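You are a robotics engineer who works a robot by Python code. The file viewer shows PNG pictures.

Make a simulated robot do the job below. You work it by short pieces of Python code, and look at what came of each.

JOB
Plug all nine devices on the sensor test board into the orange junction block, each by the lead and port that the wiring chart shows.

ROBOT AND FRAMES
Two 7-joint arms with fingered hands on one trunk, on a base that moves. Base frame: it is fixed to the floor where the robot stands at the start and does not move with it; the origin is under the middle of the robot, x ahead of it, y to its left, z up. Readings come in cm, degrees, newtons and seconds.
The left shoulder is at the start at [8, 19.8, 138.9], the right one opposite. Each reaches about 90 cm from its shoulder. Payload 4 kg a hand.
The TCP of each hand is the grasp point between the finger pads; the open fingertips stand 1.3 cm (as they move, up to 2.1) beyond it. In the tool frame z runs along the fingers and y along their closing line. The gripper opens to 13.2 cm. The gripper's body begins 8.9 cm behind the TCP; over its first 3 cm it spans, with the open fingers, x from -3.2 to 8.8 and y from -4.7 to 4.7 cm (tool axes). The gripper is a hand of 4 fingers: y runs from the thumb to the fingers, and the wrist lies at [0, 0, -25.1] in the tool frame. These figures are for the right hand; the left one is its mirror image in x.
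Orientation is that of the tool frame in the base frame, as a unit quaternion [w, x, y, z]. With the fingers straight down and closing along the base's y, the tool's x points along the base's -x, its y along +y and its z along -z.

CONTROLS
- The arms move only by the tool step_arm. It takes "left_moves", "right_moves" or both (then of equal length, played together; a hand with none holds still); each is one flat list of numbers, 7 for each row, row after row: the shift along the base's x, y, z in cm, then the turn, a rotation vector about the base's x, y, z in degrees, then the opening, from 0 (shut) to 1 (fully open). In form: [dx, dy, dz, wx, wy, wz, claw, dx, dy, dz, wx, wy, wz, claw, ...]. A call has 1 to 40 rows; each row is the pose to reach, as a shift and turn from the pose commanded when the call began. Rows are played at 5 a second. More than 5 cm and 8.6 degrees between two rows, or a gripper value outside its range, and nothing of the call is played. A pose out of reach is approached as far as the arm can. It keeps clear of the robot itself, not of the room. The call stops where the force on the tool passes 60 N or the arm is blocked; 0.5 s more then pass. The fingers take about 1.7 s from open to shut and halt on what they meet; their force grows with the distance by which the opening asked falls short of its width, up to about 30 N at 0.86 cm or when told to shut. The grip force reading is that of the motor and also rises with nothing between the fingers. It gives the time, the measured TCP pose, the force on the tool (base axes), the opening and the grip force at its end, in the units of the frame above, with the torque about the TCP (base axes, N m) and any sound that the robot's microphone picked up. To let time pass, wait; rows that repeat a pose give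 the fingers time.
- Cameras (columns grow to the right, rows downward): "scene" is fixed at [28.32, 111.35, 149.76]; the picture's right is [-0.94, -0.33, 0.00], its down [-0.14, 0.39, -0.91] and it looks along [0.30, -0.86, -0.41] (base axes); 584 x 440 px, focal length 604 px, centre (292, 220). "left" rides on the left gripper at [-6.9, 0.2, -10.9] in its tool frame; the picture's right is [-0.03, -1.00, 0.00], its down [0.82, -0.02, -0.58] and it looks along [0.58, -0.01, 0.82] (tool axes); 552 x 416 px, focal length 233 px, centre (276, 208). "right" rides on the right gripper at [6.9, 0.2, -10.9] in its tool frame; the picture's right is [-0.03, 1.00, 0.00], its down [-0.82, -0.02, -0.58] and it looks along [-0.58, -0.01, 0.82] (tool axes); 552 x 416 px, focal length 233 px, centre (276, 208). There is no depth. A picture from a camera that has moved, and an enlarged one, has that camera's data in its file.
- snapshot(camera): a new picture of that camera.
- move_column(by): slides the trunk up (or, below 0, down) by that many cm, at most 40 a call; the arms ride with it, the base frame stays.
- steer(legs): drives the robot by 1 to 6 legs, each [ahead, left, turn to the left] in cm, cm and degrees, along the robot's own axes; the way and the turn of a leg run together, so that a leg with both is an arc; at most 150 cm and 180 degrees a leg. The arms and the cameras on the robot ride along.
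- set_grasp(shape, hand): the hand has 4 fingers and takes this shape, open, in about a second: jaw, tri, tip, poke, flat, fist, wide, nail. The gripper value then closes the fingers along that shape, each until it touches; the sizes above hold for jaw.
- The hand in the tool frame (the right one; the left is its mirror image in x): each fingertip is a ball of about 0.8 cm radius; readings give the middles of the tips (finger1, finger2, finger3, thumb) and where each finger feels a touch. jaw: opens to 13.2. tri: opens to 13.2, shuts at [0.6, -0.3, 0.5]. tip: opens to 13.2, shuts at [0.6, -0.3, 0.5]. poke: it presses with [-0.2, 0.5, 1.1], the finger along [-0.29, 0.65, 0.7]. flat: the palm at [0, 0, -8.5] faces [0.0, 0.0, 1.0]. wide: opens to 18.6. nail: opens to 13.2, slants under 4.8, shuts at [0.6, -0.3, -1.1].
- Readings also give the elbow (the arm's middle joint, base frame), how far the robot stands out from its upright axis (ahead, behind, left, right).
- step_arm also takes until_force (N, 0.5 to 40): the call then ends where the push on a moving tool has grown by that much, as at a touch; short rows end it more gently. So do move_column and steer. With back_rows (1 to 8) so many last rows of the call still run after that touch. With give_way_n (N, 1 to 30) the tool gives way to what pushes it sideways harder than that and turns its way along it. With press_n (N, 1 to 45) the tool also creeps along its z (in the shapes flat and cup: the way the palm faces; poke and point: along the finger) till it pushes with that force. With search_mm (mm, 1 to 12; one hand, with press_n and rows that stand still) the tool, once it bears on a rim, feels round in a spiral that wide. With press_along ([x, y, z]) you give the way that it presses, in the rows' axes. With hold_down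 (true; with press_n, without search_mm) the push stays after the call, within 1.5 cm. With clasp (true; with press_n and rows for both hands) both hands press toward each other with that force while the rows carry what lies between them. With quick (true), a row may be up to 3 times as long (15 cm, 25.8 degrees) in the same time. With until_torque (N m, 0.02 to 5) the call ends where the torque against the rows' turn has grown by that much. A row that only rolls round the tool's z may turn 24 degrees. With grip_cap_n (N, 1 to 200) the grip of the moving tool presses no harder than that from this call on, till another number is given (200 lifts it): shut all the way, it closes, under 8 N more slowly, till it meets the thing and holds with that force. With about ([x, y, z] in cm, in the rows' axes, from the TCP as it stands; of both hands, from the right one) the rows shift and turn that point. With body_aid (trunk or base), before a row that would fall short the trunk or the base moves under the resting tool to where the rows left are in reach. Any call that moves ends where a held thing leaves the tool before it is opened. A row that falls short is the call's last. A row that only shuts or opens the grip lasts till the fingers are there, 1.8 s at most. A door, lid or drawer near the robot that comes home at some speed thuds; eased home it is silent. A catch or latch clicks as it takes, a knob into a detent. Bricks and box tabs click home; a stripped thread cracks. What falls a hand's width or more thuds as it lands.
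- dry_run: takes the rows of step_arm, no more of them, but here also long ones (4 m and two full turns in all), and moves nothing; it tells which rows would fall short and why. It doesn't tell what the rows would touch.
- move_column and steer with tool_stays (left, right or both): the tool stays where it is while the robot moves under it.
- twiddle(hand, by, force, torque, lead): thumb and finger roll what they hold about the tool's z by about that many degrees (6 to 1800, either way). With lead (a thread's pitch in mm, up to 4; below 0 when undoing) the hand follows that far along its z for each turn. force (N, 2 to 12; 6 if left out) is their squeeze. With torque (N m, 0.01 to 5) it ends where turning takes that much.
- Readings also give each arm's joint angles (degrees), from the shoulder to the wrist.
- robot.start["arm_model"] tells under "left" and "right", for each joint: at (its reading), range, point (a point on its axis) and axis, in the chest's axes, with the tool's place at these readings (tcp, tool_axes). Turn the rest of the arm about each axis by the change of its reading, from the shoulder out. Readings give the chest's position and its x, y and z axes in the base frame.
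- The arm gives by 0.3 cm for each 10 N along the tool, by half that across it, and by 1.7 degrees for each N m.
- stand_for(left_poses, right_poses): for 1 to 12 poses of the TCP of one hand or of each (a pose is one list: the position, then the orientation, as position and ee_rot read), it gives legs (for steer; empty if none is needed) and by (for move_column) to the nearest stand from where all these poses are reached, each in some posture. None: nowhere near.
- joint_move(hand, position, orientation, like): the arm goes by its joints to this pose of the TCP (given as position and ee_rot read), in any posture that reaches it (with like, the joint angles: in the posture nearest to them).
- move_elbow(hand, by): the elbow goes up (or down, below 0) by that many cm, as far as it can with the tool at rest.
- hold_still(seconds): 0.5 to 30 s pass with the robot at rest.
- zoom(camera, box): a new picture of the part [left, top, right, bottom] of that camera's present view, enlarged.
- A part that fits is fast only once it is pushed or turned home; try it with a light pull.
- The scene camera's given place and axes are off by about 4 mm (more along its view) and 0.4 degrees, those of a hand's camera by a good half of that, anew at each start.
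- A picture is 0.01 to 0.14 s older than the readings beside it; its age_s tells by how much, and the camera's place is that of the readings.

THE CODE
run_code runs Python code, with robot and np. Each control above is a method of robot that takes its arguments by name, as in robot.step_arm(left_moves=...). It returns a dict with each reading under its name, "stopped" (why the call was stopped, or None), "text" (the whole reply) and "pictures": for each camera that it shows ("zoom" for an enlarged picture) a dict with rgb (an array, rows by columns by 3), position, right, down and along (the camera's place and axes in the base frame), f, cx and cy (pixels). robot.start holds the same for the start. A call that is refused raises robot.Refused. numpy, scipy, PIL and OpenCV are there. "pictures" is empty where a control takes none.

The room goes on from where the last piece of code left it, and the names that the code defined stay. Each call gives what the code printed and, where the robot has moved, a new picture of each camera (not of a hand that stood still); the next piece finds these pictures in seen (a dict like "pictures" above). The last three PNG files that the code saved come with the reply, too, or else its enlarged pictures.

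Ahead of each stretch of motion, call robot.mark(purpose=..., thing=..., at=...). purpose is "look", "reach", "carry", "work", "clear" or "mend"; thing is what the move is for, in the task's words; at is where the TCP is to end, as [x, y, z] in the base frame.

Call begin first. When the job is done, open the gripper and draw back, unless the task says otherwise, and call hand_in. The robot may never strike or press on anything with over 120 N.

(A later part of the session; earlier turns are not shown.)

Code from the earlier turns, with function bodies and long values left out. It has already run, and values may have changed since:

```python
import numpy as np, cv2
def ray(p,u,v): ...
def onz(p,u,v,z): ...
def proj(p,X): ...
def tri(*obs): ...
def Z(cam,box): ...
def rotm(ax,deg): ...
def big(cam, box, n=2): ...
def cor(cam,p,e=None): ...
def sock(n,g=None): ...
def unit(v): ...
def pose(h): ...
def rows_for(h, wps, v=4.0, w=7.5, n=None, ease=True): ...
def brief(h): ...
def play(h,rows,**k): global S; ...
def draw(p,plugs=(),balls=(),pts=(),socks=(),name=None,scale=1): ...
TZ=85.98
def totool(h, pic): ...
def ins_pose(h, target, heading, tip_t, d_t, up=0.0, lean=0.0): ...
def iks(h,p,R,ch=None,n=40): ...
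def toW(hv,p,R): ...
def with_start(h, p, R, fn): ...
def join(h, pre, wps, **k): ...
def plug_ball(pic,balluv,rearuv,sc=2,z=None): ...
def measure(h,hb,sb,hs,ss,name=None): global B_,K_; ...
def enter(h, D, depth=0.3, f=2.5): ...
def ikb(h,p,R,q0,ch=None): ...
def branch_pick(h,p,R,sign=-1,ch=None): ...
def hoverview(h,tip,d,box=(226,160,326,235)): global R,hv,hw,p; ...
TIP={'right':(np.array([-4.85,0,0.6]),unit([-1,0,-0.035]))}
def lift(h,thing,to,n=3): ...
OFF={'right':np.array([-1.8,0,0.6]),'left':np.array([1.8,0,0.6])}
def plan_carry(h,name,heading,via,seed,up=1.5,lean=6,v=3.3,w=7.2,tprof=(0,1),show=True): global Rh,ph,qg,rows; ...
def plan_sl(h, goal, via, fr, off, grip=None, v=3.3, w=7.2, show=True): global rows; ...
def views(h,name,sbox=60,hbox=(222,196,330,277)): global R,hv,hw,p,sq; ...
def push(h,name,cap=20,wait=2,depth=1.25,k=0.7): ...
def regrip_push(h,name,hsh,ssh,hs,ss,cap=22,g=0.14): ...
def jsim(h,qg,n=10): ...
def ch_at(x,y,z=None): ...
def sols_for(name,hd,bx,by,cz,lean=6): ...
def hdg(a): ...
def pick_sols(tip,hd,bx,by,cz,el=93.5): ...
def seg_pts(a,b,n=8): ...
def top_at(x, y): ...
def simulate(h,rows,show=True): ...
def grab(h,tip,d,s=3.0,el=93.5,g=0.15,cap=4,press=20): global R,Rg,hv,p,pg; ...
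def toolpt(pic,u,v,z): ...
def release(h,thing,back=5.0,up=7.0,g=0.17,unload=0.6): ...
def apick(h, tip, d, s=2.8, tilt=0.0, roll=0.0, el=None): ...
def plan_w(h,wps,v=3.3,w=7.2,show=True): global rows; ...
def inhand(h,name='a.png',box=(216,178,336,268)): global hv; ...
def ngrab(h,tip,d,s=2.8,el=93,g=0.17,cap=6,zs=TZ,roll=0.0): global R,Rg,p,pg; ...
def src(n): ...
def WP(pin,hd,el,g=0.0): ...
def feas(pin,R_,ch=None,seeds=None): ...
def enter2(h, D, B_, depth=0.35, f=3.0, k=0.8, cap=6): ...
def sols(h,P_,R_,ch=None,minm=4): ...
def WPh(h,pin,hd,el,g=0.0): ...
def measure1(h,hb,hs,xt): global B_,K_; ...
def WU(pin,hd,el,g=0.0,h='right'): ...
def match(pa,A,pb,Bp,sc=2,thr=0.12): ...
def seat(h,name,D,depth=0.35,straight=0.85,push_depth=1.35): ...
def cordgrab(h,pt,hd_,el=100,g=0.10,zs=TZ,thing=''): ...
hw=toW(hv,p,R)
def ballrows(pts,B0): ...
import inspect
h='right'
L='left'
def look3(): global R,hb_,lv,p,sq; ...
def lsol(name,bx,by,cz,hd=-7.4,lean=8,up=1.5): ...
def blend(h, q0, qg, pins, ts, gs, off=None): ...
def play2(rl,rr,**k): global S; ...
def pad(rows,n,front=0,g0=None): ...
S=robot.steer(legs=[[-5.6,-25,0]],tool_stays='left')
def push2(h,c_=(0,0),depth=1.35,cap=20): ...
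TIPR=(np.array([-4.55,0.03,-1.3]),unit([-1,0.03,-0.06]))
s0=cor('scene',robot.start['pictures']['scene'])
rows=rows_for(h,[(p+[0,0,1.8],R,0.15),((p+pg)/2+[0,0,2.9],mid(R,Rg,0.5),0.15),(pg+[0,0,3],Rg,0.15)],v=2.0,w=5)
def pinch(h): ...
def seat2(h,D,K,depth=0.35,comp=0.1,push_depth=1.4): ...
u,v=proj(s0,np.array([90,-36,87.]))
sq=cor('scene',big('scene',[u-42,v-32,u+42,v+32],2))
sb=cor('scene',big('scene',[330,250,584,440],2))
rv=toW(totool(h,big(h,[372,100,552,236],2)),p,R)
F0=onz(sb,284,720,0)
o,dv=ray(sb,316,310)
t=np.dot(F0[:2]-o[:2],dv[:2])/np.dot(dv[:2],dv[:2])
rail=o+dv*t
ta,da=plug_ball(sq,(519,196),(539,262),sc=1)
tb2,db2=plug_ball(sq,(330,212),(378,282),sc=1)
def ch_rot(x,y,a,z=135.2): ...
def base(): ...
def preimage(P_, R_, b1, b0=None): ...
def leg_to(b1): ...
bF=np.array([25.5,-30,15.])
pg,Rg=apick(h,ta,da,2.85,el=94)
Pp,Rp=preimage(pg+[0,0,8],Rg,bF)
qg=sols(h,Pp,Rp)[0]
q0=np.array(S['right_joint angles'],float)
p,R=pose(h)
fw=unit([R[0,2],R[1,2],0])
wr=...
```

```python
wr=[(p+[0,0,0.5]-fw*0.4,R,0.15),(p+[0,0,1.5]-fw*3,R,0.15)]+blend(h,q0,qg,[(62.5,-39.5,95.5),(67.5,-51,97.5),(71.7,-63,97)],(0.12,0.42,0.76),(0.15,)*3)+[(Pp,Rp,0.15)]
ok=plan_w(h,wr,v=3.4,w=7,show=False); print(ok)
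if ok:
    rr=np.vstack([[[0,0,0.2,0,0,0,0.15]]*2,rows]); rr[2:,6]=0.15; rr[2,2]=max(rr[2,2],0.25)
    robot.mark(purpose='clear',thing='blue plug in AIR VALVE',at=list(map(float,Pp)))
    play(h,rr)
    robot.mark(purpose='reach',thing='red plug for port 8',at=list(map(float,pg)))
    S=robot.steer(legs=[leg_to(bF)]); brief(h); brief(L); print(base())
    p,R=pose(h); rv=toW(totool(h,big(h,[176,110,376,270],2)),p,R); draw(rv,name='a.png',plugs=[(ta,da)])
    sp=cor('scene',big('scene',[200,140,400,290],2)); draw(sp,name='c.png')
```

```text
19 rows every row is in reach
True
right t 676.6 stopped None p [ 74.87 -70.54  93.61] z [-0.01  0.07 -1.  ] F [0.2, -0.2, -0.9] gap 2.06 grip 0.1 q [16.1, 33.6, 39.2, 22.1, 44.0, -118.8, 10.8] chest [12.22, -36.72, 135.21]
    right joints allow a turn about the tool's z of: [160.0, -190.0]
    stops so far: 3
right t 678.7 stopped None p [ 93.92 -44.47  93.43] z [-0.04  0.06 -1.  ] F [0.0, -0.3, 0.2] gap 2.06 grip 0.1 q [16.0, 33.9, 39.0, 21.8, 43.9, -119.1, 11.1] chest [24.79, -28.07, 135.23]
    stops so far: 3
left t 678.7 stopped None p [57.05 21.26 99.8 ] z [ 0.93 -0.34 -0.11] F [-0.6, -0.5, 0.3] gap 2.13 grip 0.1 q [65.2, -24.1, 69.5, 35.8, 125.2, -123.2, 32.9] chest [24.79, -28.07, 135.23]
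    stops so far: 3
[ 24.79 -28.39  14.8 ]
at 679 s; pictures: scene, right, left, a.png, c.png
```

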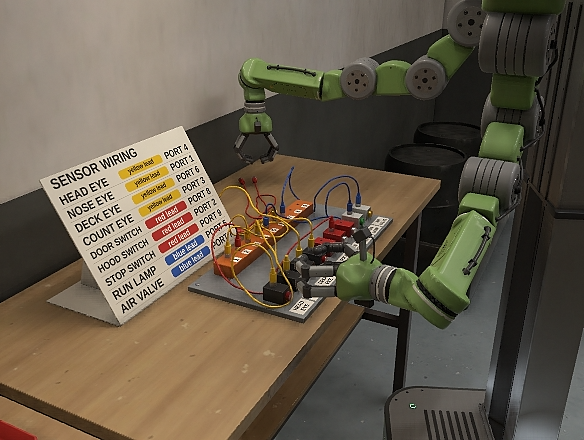

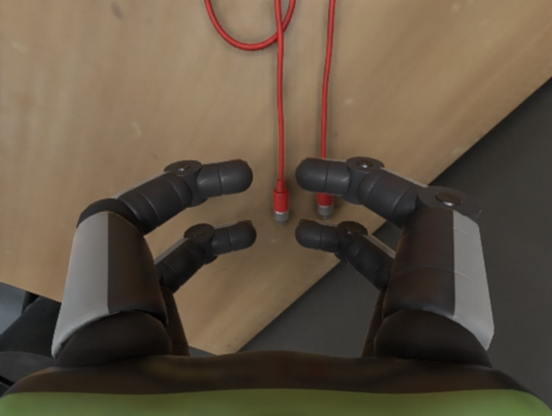

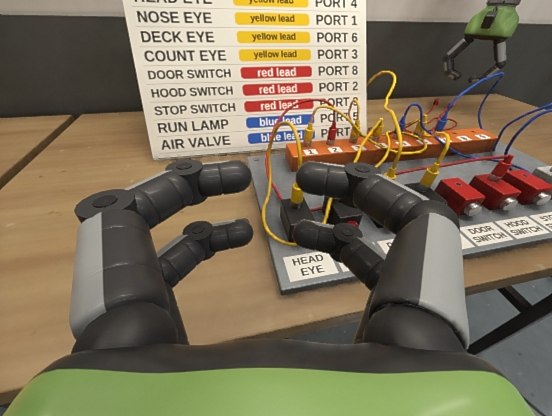

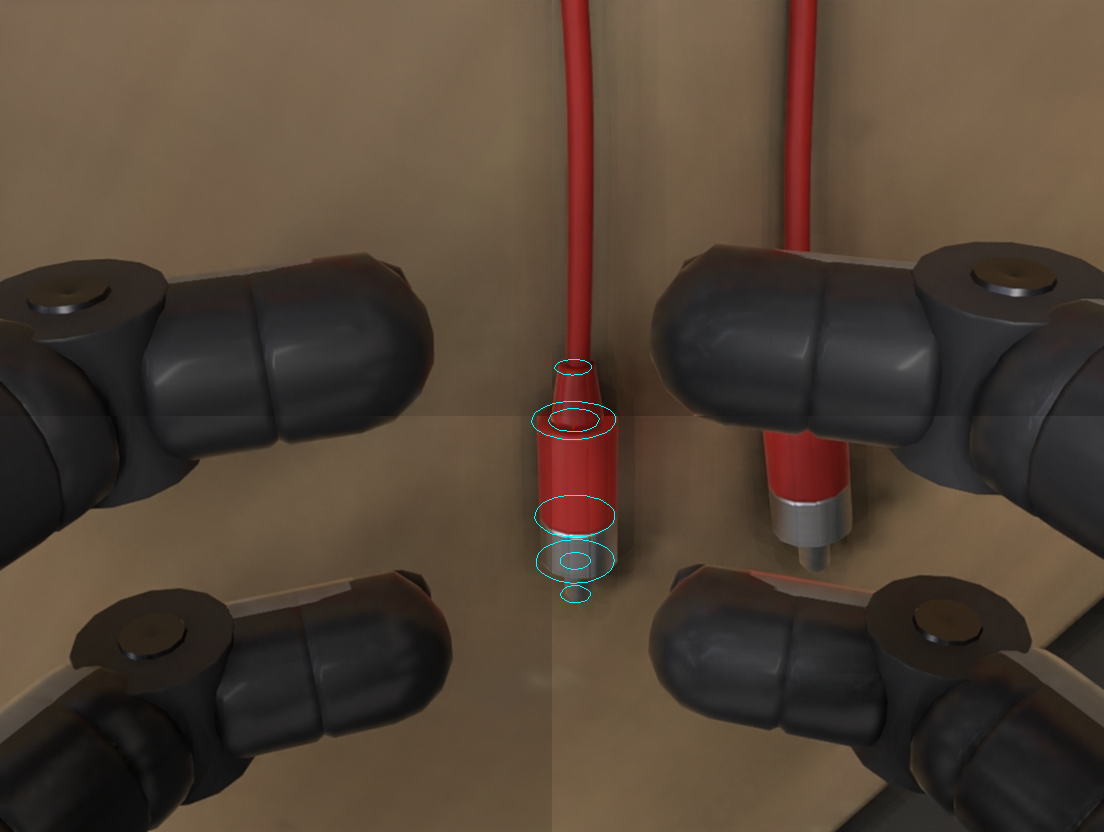

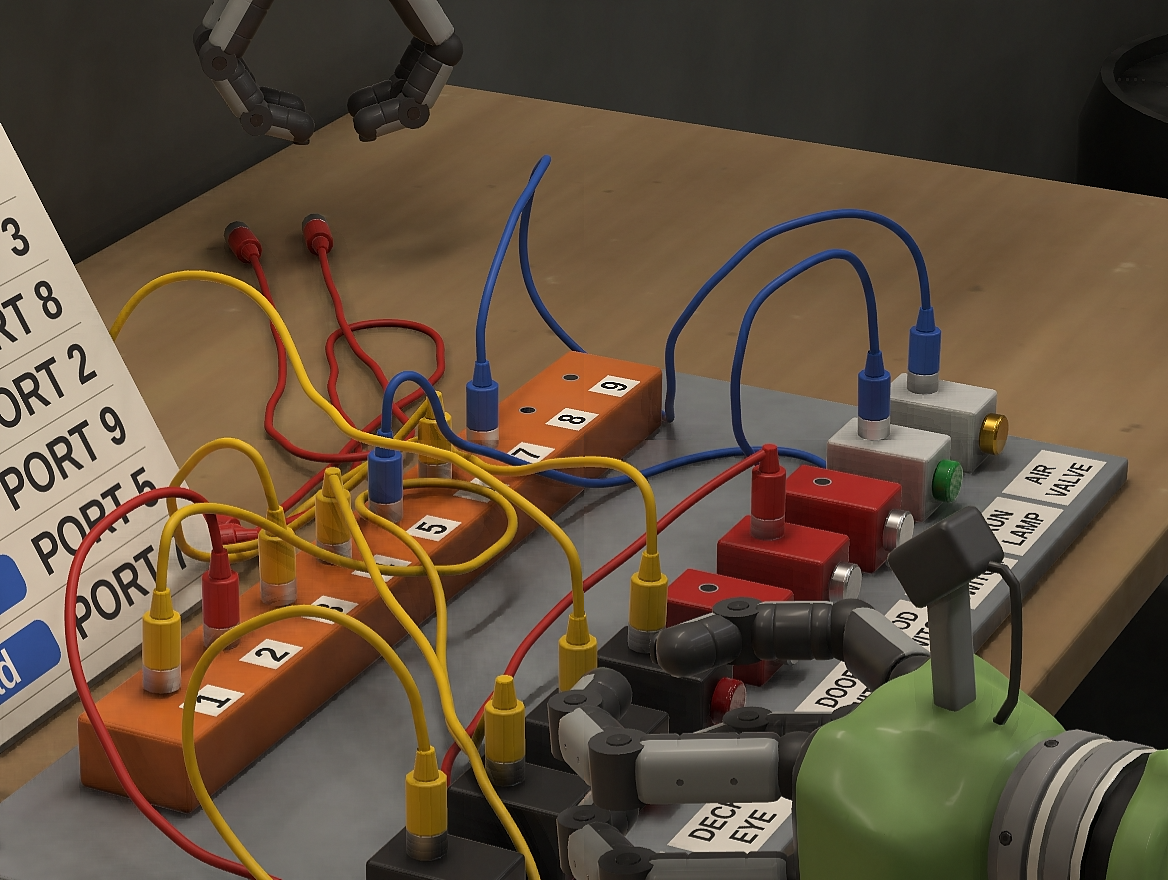

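```python
ta,da=plug_ball(rv,(578,590),(577,366),sc=1); tb2,db2=plug_ball(rv,(815,557),(800,330),sc=1)
print(np.cross(da,tb2-ta)[2])
pt=onz(rv,580,150,86.35); print(pt,np.linalg.norm(pt-ta))
robot.mark(purpose='reach',thing="red lead's cord, to lay its plug clear of the other",at=list(map(float,pt)))
Pc,Rc_,_=WU([pt[0],pt[1],TZ+0.75],298,100)
if plan_w(h,[(Pc+[0,0,2.6],Rc_,0.10),(Pc+[0,0,0.45],Rc_,0.10)],v=2.0,w=5):
    play(h,rows)
    if abs(S[h+'_ft_force'][2])<4 and not S['stopped']:
        play(h,[[0,0,0,0,0,0,0.1]]*2+[[0,0,0,0,0,0,0.0]]*6,press_n=3,press_along=[0,0,-1],grip_cap_n=8); print(pose(h)[0]-Pc,S[h+'_fingertips'])
    p,R=pose(h); rv2=toW(totool(h,big(h,[176,150,376,310],2)),p,R); draw(rv2,name='a.png')
```

```text
len 4.71 tip [ 97.55 -50.3   86.67] heading -61.6
len 4.68 tip [101.   -47.69  86.67] heading -52.9
4.282059174259284
[ 93.73 -43.11  86.35] 8.149001106570767
3 [ 92.9 -41.7  90.2] wrist [ 95. -45. 115.] elb [ 64. -45. 119.] [  15   36   33   20   45 -114   10] 
6 [ 92.8 -41.4  86.4] wrist [ 95. -45. 111.] elb [ 65. -45. 118.] [  15   41   23   19   43 -107    5] 
6 rows every row is in reach
right t 680.3 stopped None p [ 92.81 -41.43  86.44] z [-0.08  0.15 -0.98] F [0.0, -0.3, 0.5] gap 1.21 grip 0.1 q [15.2, 39.7, 24.9, 19.1, 43.1, -107.1, 5.5] chest [24.72, -28.11, 135.35]
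    right joints allow a turn about the tool's z of: [170.0, -180.0]
    stops so far: 3
right t 682.5 stopped None p [ 92.92 -41.39  86.24] z [-0.08  0.15 -0.98] F [1.4, 0.7, 2.2] gap 0.01 grip 8.1 q [15.3, 39.9, 24.1, 19.1, 42.6, -106.3, 4.9] chest [24.68, -28.09, 135.35]
    right_touch: [-, [-2.24, 0.16, -0.15], [-2.27, -0.02, -0.21], -]
    right joints allow a turn about the tool's z of: [170.0, -180.0]
    stops so far: 3
[ 0.11 -0.01  0.28] [[1.79, 0.64, -1.0], [-1.87, 0.72, -1.04], [-1.77, -0.7, -1.01], [1.82, -0.56, -0.96]]
at 682 s; pictures: scene, right, a.png
```

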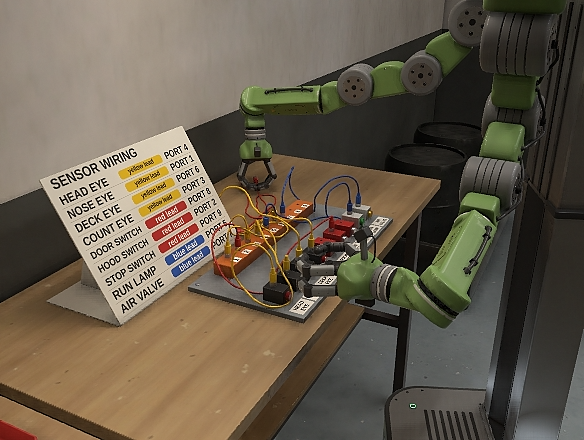

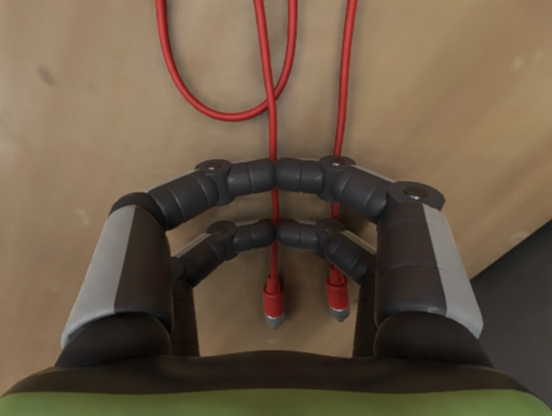

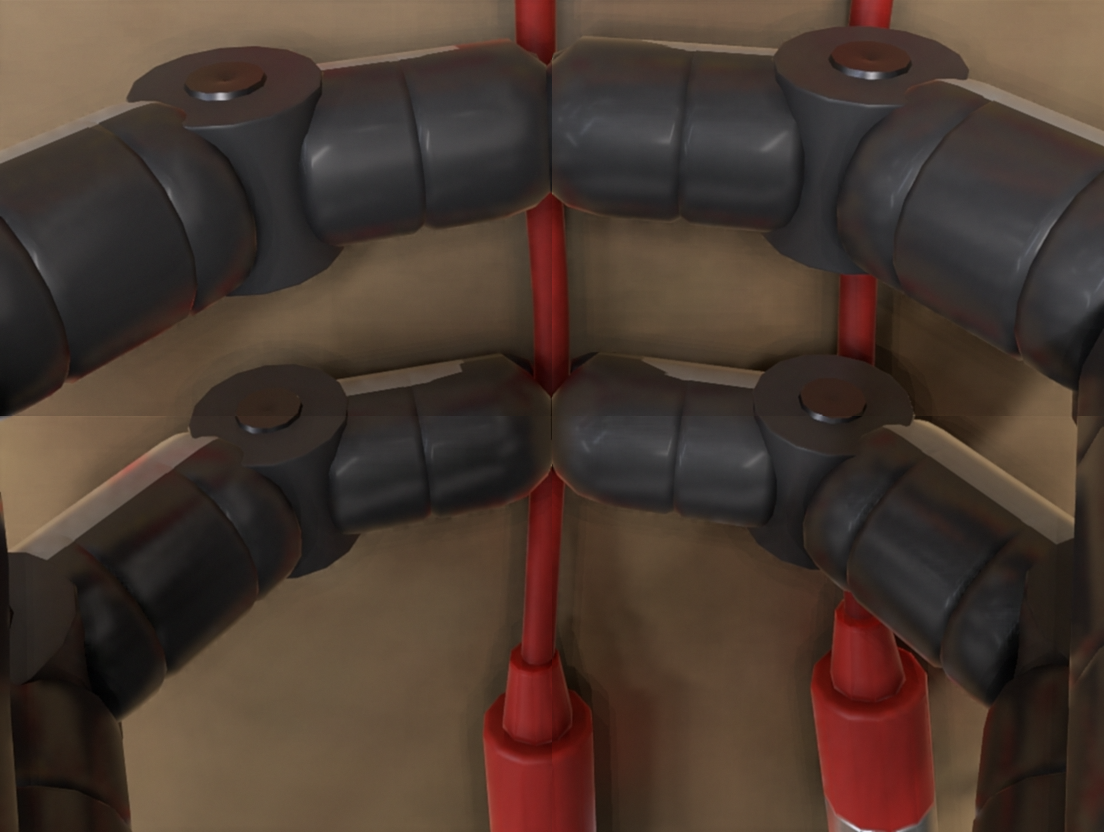

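```python
robot.mark(purpose='carry',thing='red plug, laid clear of the other by its cord',at=[84.,-45.,86.5])
wr=[WU((93.7,-43.3,88.5),298,101),WU((92,-45,92.5),295,107),WU((86.5,-49.5,95.3),286,116)]
if plan_w(h,wr,v=1.8,w=5,show=False):
    play(h,rows); print(S[h+'_fingertips'])
    u,v=proj(s0,np.array([87,-50,91.])); sq=cor('scene',Z('scene',[u-35,v-26,u+35,v+26])); draw(sq,name='b.png',scale=2)
    p,R=pose(h); rv=toW(totool(h,Z(h,[196,200,356,320])),p,R); draw(rv,name='a.png',scale=2)
```

```text
10 rows every row is in reach
right t 684.8 stopped None p [ 85.78 -47.45  94.78] z [-0.12  0.42 -0.9 ] F [-0.7, -0.1, 0.0] gap 0.01 grip 8.1 q [29.1, 17.6, 61.4, 14.6, 72.8, -134.0, 23.7] chest [24.63, -28.14, 134.95]
    right joints allow a turn about the tool's z of: [150.0, -220.0]
    stops so far: 3
[[1.79, 0.64, -1.0], [-1.87, 0.72, -1.04], [-1.77, -0.7, -1.01], [1.82, -0.56, -0.96]]
at 685 s; pictures: scene, right, b.png, a.png
```

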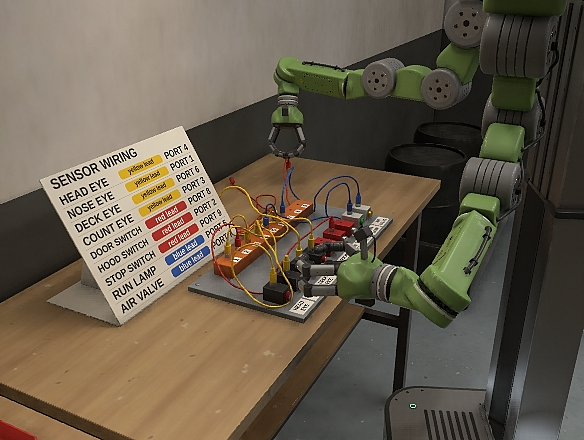

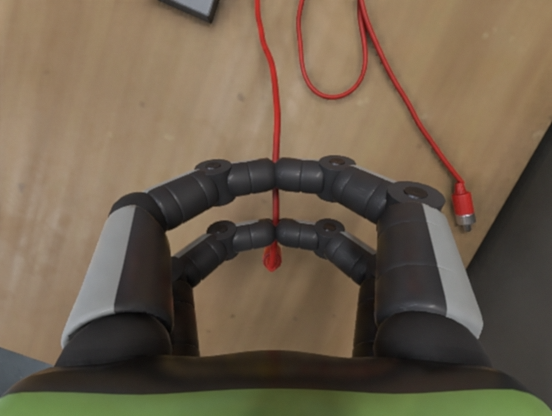

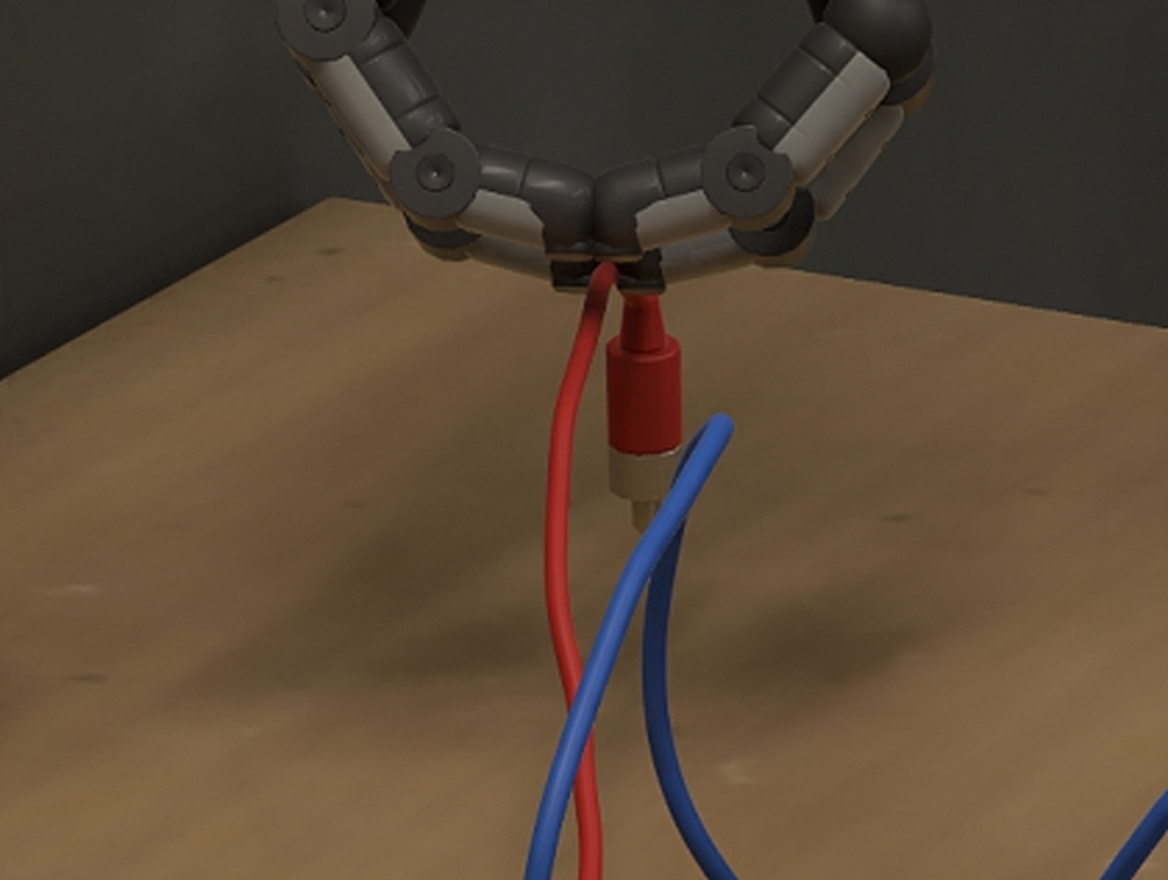

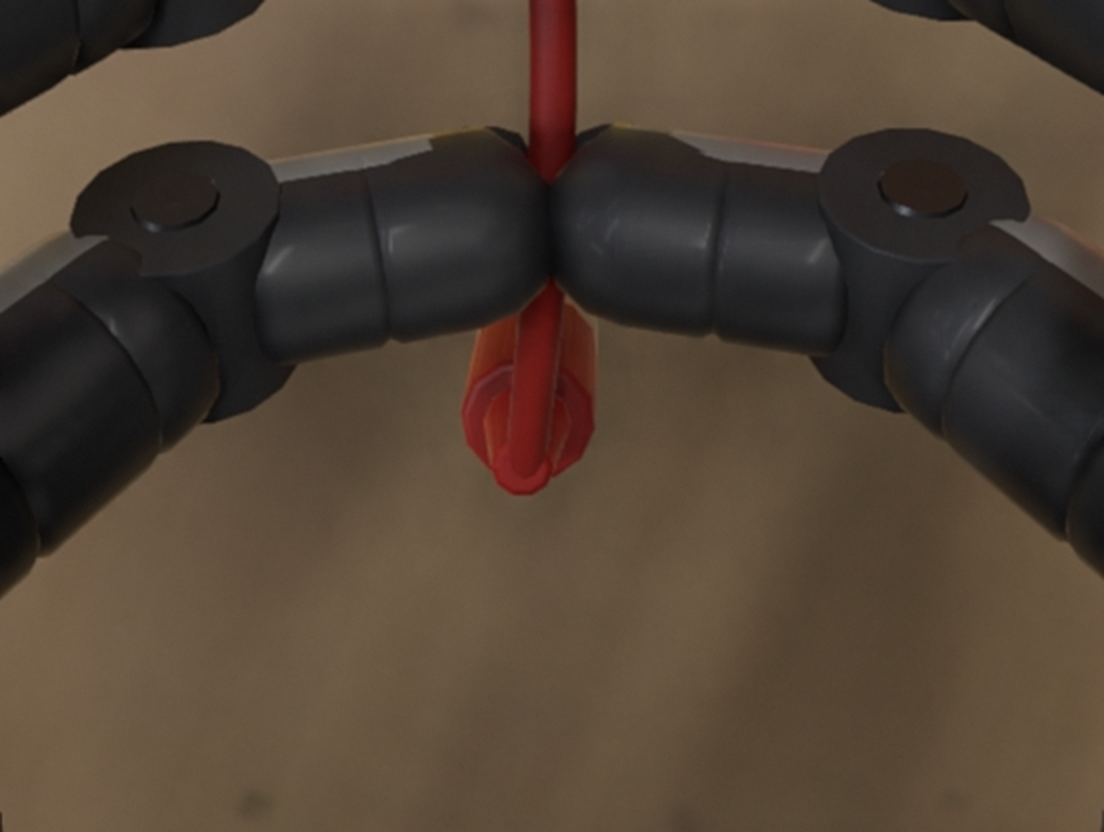

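```python
Bt,e=tri((sq,645/2,518/2),(rv,539/2,305/2)); print(Bt,e, tri((sq,641/2,290/2),(rv,522/2,470/2)))
def laydown(Bt,hd,ln,els=(116,113,106,100)):
    global rows
    pin=pose(h)[0]+pose(h)[1]@OFF[h]; dz=Bt[2]-0.27-TZ
    dirv=-np.array([np.cos(np.radians(hd)),np.sin(np.radians(hd)),0])
    end=np.array([Bt[0],Bt[1],0])+dirv*ln; end[2]=87.05
    a=pin+dirv*0.6-[0,0,dz-0.1]; b=a+dirv*2.2-[0,0,1.0]; c=a+(end-a)*0.85; c[2]=89.3
    if plan_w(h,[WU(x,hd,e_) for x,e_ in zip((a,b,c,end),els)],v=1.7,w=5,show=False): play(h,rows); return end
end=laydown(Bt,284,9.0)
p,R=pose(h); rv=toW(totool(h,Z(h,[196,220,356,340])),p,R); draw(rv,name='a.png',scale=2)
```

```text
[ 86.71 -52.04  88.88] [0.13, 0.13] (array([ 86.76, -52.25,  93.13]), [0.03, 0.03])
9 rows every row is in reach
right t 690.1 stopped None p [ 84.07 -41.37  86.31] z [-0.04  0.17 -0.98] F [-0.2, 0.6, 0.1] gap 0.01 grip 7.9 q [15.9, 1.8, 60.5, 29.9, 49.0, -116.4, 24.5] chest [24.68, -28.26, 135.02]
    right joints allow a turn about the tool's z of: [150.0, -210.0]
    stops so far: 3
at 690 s; pictures: scene, right, a.png
```

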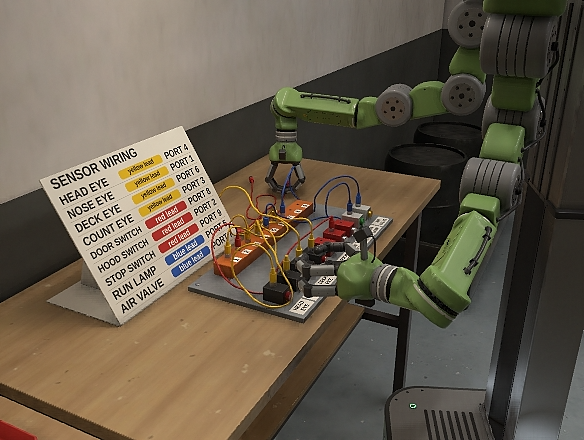

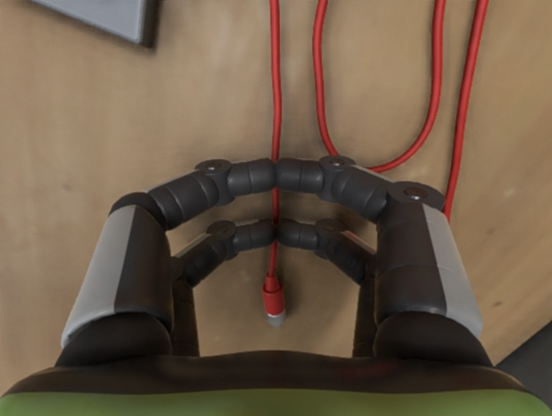

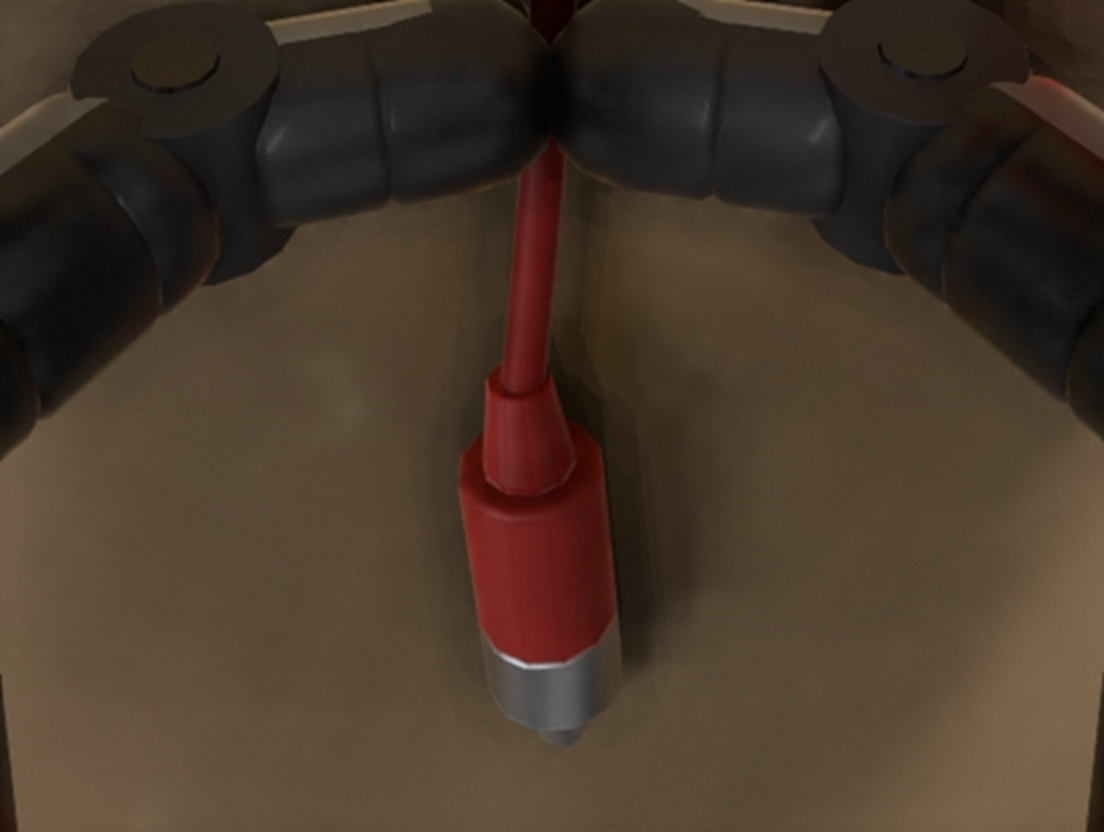

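```python
tb,db=plug_ball(rv,(560,724),(520,382))
pg,Rg=apick(h,tb,db,2.85,el=94)
robot.mark(purpose='reach',thing='red plug for port 8',at=list(map(float,pg)))
rows=rows_for(h,[(p+[0,0,1.8],R,0.15),(pg+[0,0,3],Rg,0.15)],v=2.0,w=5)
play(h,np.vstack([[[0,0,0,0,0,0,0.08],[0,0,0,0,0,0,0.15]],np.c_[rows[:,:6],np.full(len(rows),0.15)]]))
hoverview(h,tb,db,box=(216,165,336,255))
```

```text
len 4.78 tip [ 86.46 -51.04  86.67] heading -72.2
right t 693.3 stopped None p [ 84.91 -46.7   88.87] z [-0.02  0.07 -1.  ] F [0.4, 0.5, -0.1] gap 1.84 grip 0.0 q [18.9, 2.4, 62.7, 31.0, 45.0, -120.5, 20.2] chest [24.69, -28.29, 135.02]
    right joints allow a turn about the tool's z of: [160.0, -200.0]
    stops so far: 3
at 693 s; pictures: scene, right, a.png
```

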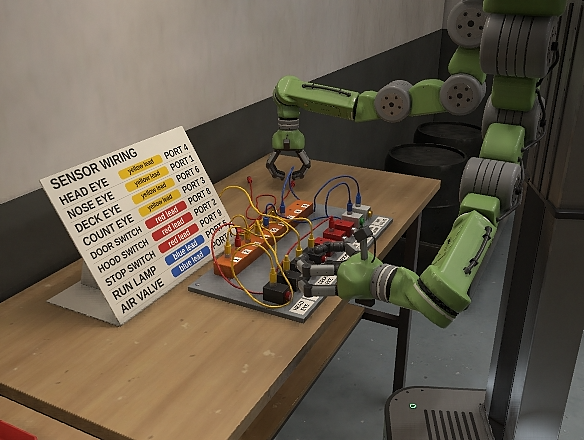

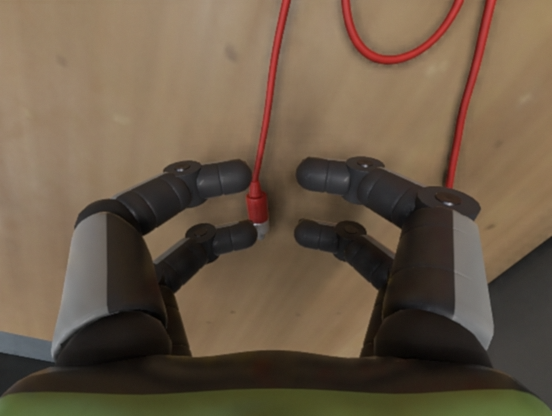

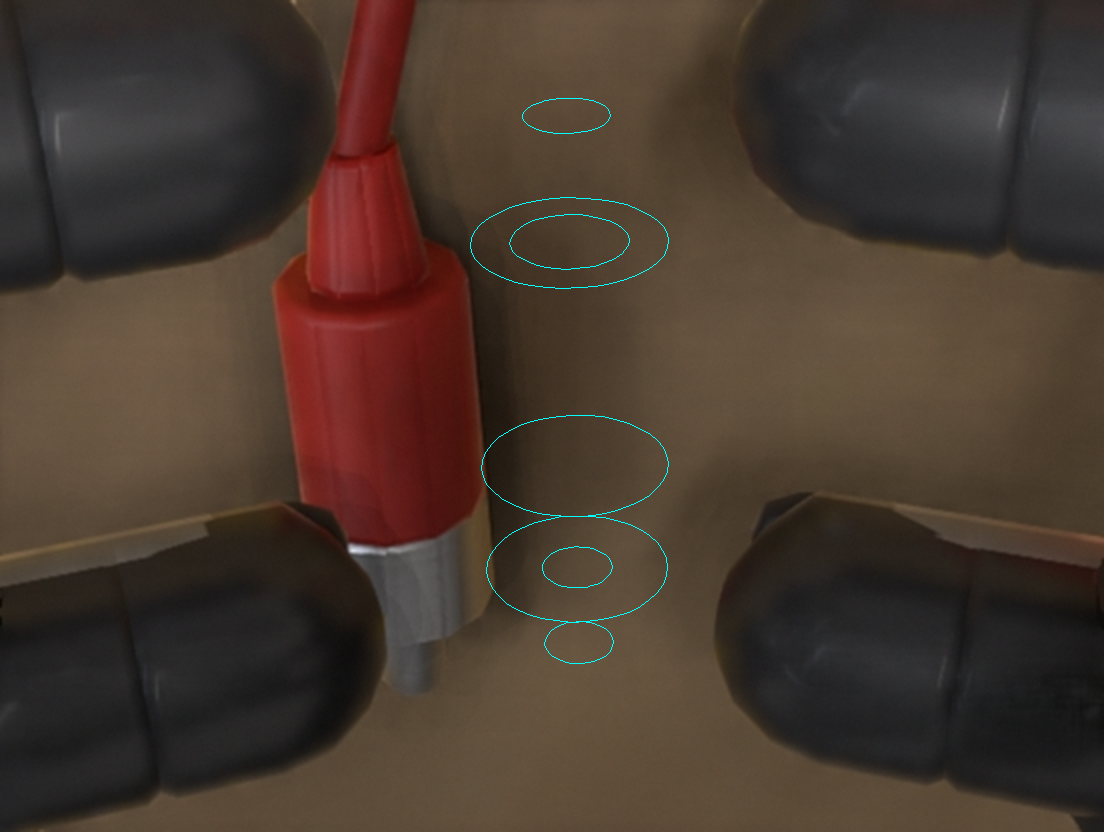

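```python
tb,db=plug_ball(hw,(411,664),(364,146))
if ngrab(h,tb,db,s=2.85,el=94,g=0.15):
    lift(h,'red plug to port 8',8)
    pl,Rl_=pose(L); lv=toW(totool(L,big(L,[400,50,552,165],2)),pl,Rl_); draw(lv,name='b.png')
    sp=cor('scene',big('scene',[255,150,375,240],2)); draw(sp,name='c.png')
```

```text
len 4.77 tip [ 85.24 -51.62  86.67] heading -71.5
right t 694.3 stopped None p [ 83.69 -47.16  86.04] z [-0.02  0.07 -1.  ] F [-0.6, -1.2, -0.7] gap 1.84 grip 0.1 q [19.5, 0.1, 60.2, 32.9, 42.7, -116.5, 16.4] chest [24.73, -28.27, 135.02]
    right joints allow a turn about the tool's z of: [160.0, -200.0]
    stops so far: 3
right t 697.1 stopped None p [ 83.79 -47.21  85.65] z [-0.02  0.06 -1.  ] F [-0.1, -0.5, 3.7] gap 0.35 grip 5.8 q [19.3, 0.2, 59.7, 33.0, 42.1, -115.9, 15.7] chest [24.65, -28.27, 135.03]
    right_touch: [-, [-1.85, 0.86, -0.99], [-1.91, -0.87, -0.99], -]
    right joints allow a turn about the tool's z of: [160.0, -200.0]
    stops so far: 3
at [ 0.04 -0.07 -0.08] [[1.83, 0.65, -1.02], [-1.74, 1.17, -1.21], [-1.8, -1.52, -1.19], [1.83, -0.88, -1.01]]
right t 698.2 stopped None p [ 83.73 -47.12  88.2 ] z [-0.02  0.06 -1.  ] F [-0.4, 0.2, -0.6] gap 0.34 grip 6.1 q [19.3, -1.0, 64.2, 32.6, 44.7, -120.3, 18.3] chest [24.68, -28.27, 135.02]
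    right_touch: [-, [-1.85, 0.56, -1.1], [-1.86, -0.76, -1.19], -]
    right joints allow a turn about the tool's z of: [160.0, -200.0]
    stops so far: 3
at 698 s; pictures: scene, right, a.png, b.png, c.png
```

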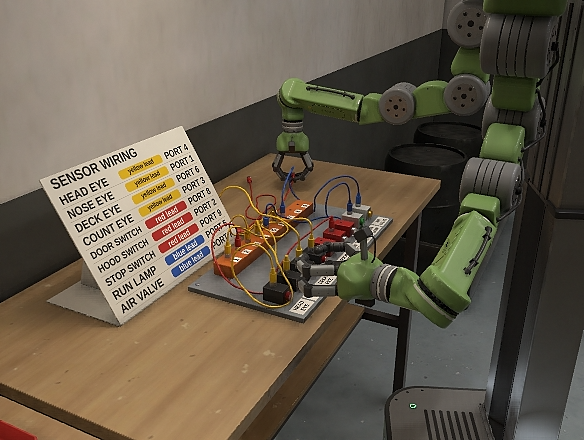

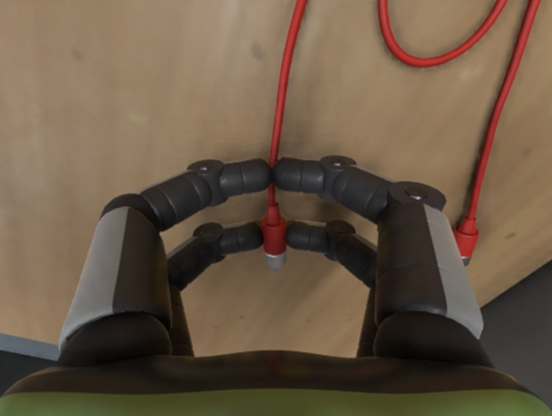

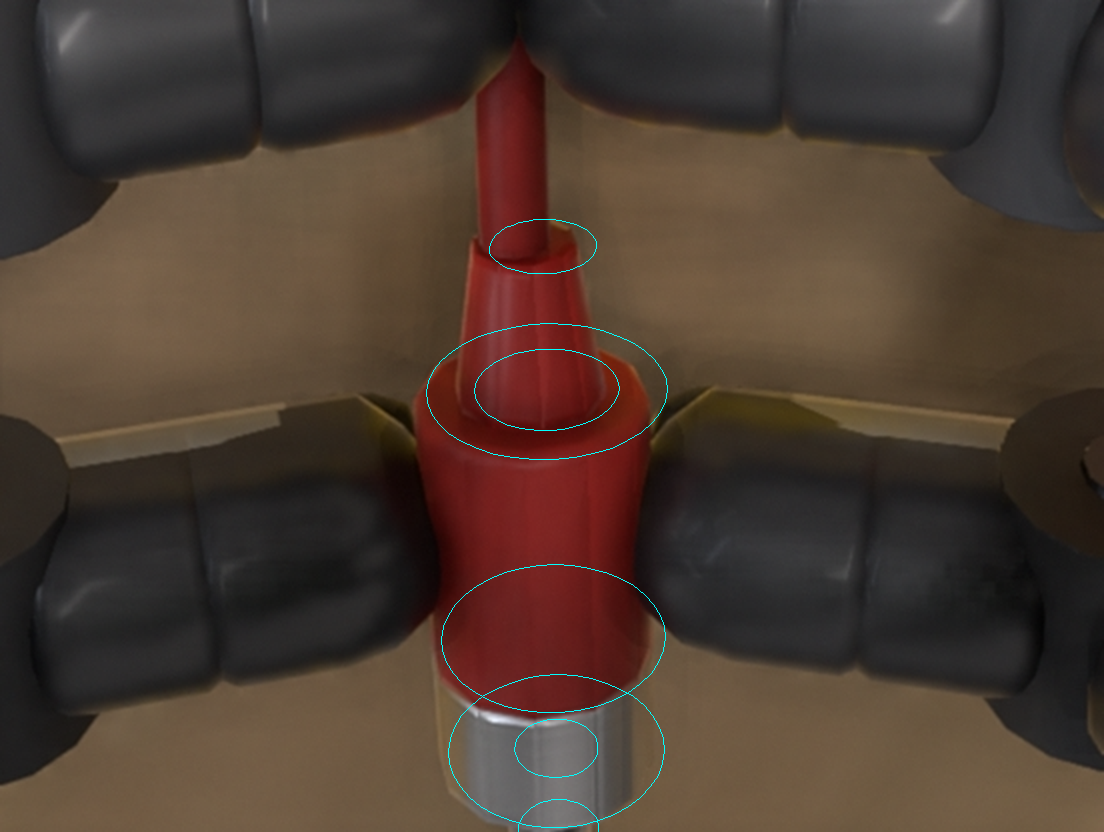

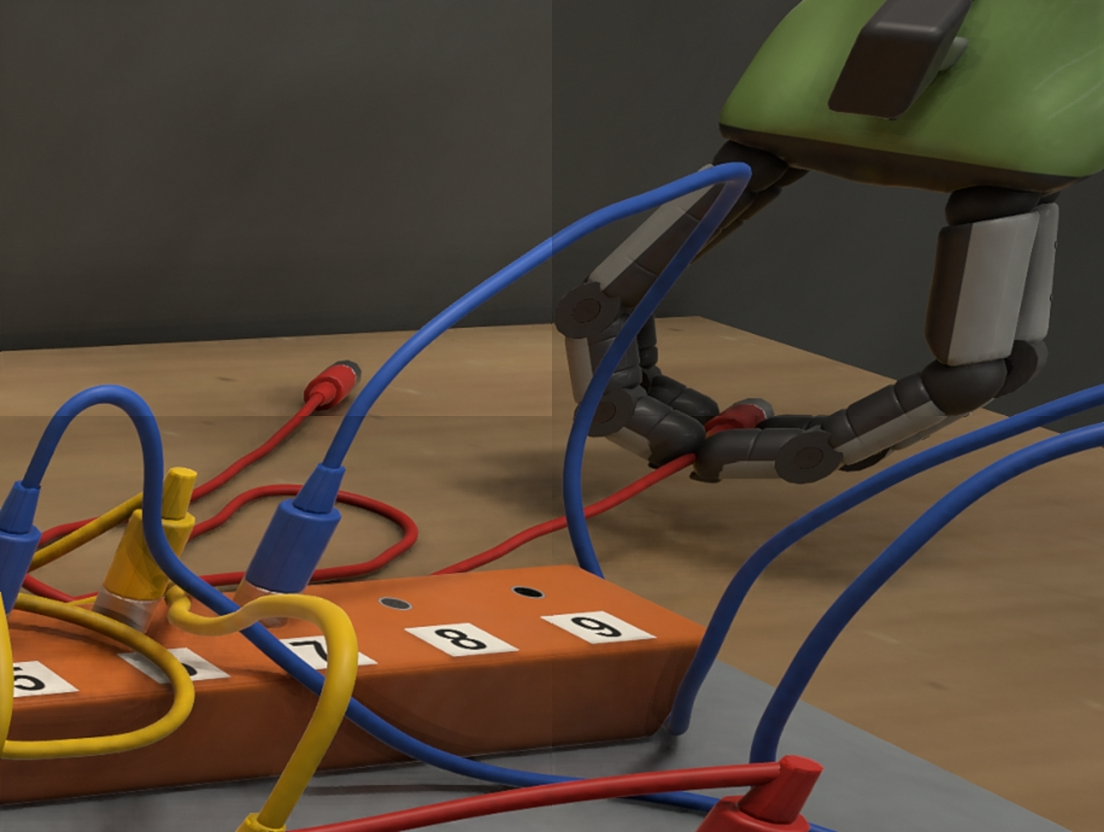

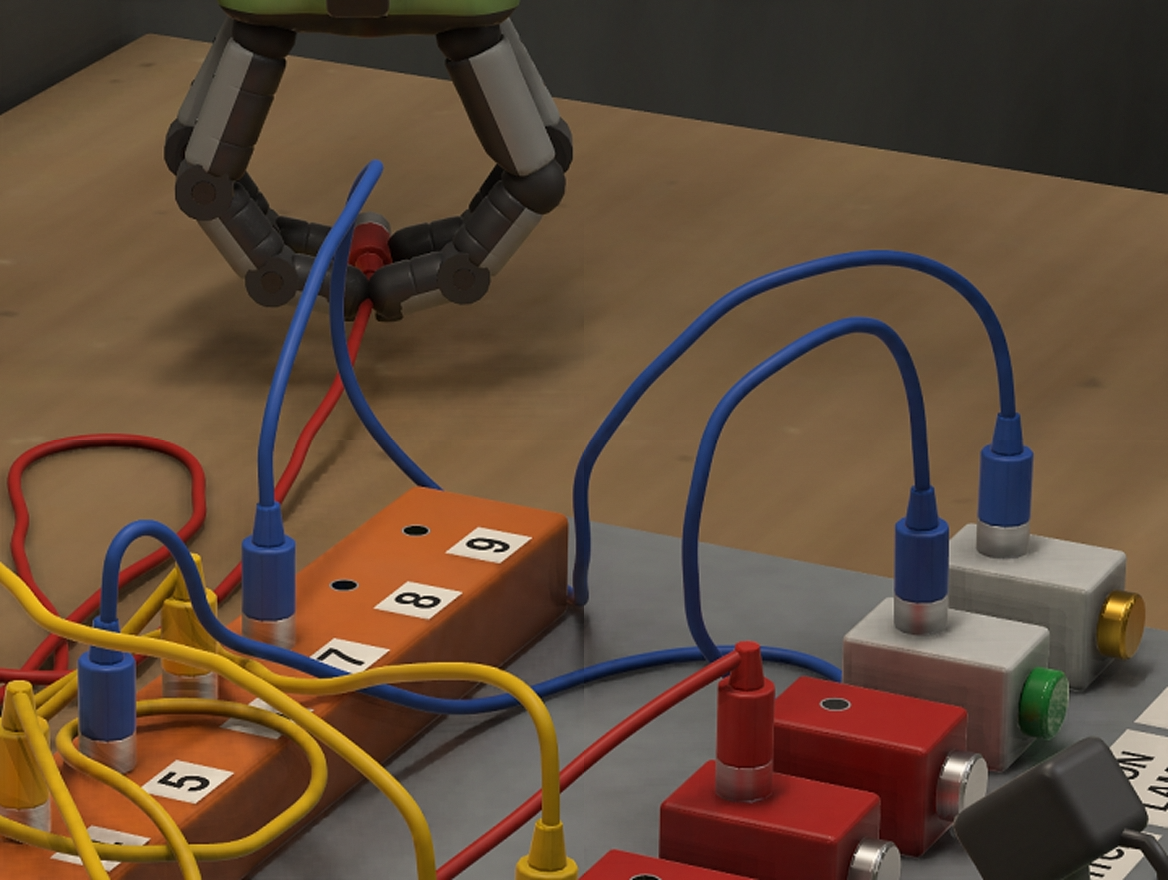

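```python
A1=[(266,495),(268,430),(288,350),(318,275),(352,205),(376,165)]
match(lv,[(340,445),(375,385),(430,330),(500,282),(580,228),(660,195),(735,172)],sp,A1,sc=1,thr=0.25)
A2=[(376,165),(360,195),(342,250),(338,320),(350,385),(385,440),(435,485)]
match(lv,[(735,195),(690,250),(630,330),(585,420),(572,490),(590,565)],sp,A2,sc=1,thr=0.25)
A3=[(580,600),(582,540),(583,480),(615,420),(670,355),(740,297),(810,268),(880,257),(950,280),(995,330),(1007,410)]
match(lv,[(682,725),(705,660),(740,585),(790,535),(870,485),(970,440),(1060,410)],sp,A3,sc=1,thr=0.25)
```

```text
(340, 445) [[75.9, -17.4, 94.6], [75.9, -17.4, 94.6]]
(375, 385) [[75.9, -17.6, 95.9], [75.9, -17.7, 95.9]]
(430, 330) [[75.9, -18.5, 97.1], [75.9, -18.5, 97.1]]
(500, 282) [[76.0, -20.2, 97.9]]
(580, 228) [[75.9, -21.8, 99.0]]
(660, 195) [[76.2, -24.4, 99.5]]
(735, 172) [[76.4, -27.0, 99.8]]
(735, 195) [[77.0, -28.6, 99.1]]
(690, 250) [[77.9, -29.7, 97.6]]
(630, 330) [[78.5, -30.2, 95.5], [78.4, -30.1, 95.5]]
(585, 420) [[78.4, -30.4, 93.1]]
(572, 490) [[77.7, -30.3, 91.5], [75.9, -26.8, 92.4], [75.6, -26.4, 92.5]]
(590, 565) [[79.7, -37.2, 87.8], [79.4, -36.6, 88.0], [79.1, -36.0, 88.2]]
(682, 725) [[71.0, -28.4, 87.9]]
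(705, 660) [[70.1, -25.4, 90.6]]
(740, 585) [[69.4, -23.3, 93.0]]
(790, 535) [[68.8, -22.4, 94.5]]
(870, 485) [[68.0, -22.4, 95.9]]
(970, 440) [[67.2, -22.9, 97.0]]
(1060, 410) [[66.4, -23.3, 97.8], [66.4, -23.4, 97.8]]
at 698 s; pictures: none, as the robot has not moved
```

```python
TIP[h]=(np.array([-4.55,-0.1,-1.3]),unit([-1,0.0,-0.055]))
goal=ins_pose(h,sock(8),78,*TIP[h],up=1.5,lean=7.0); q0=np.array(S['right_joint angles'],float); Rgo=goal[1]
def at(pin,R_,h='right',g=0.0): return (np.array(pin,float)-R_@OFF[h],R_,g)
w1=at((72.6,-36.5,96.3),Rgo); qg=sols(h,w1[0],w1[1])[0]; print(qg)
wr=blend(h,q0,qg,[(83,-48,93),(79,-46.5,96),(74.8,-42.5,97)],(0.15,0.45,0.78),(0,0,0))+[w1]
if plan_w(h,wr,v=3.0,w=7):
    play(h,rows)
    sp=cor('scene',big('scene',[235,140,385,252],2)); draw(sp,name='c.png')
```

```text
[  40.75  -32.72   78.16   28.25  127.88 -127.66   27.98]
3 [ 82.3 -45.9  92.8] wrist [ 81. -53. 117.] elb [ 50. -48. 115.] [  25  -11   76   36   60 -123   21] 
6 [ 79.3 -44.6  95.9] wrist [ 76. -59. 116.] elb [ 47. -49. 115.] [  35  -23   85   37   80 -125   24] 
9 [ 76.5 -42.6  97.7] wrist [ 71. -62. 112.] elb [ 44. -49. 115.] [  42  -30   89   34   99 -126   25] 
12 [ 74.2 -39.3  98.2] wrist [ 68. -63. 106.] elb [ 43. -48. 114.] [  44  -34   87   28  116 -127   26] 
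15 [ 72.9 -35.3  98. ] wrist [ 68. -60. 100.] elb [ 43. -48. 113.] [  41  -33   82   23  127 -127   26] 
15 rows every row is in reach
right t 701.6 stopped None p [ 72.96 -35.41  98.11] z [ 0.21  0.97 -0.07] F [-0.4, -0.9, -0.2] gap 0.34 grip 6.0 q [41.0, -34.3, 83.7, 22.5, 126.9, -126.9, 26.0] chest [24.49, -28.11, 134.95]
    right_touch: [-, [-1.87, 0.56, -1.15], [-1.8, -0.84, -1.17], -]
    right joints allow a turn about the tool's z of: [150.0, -220.0]
    stops so far: 3
at 702 s; pictures: scene, right, c.png
```

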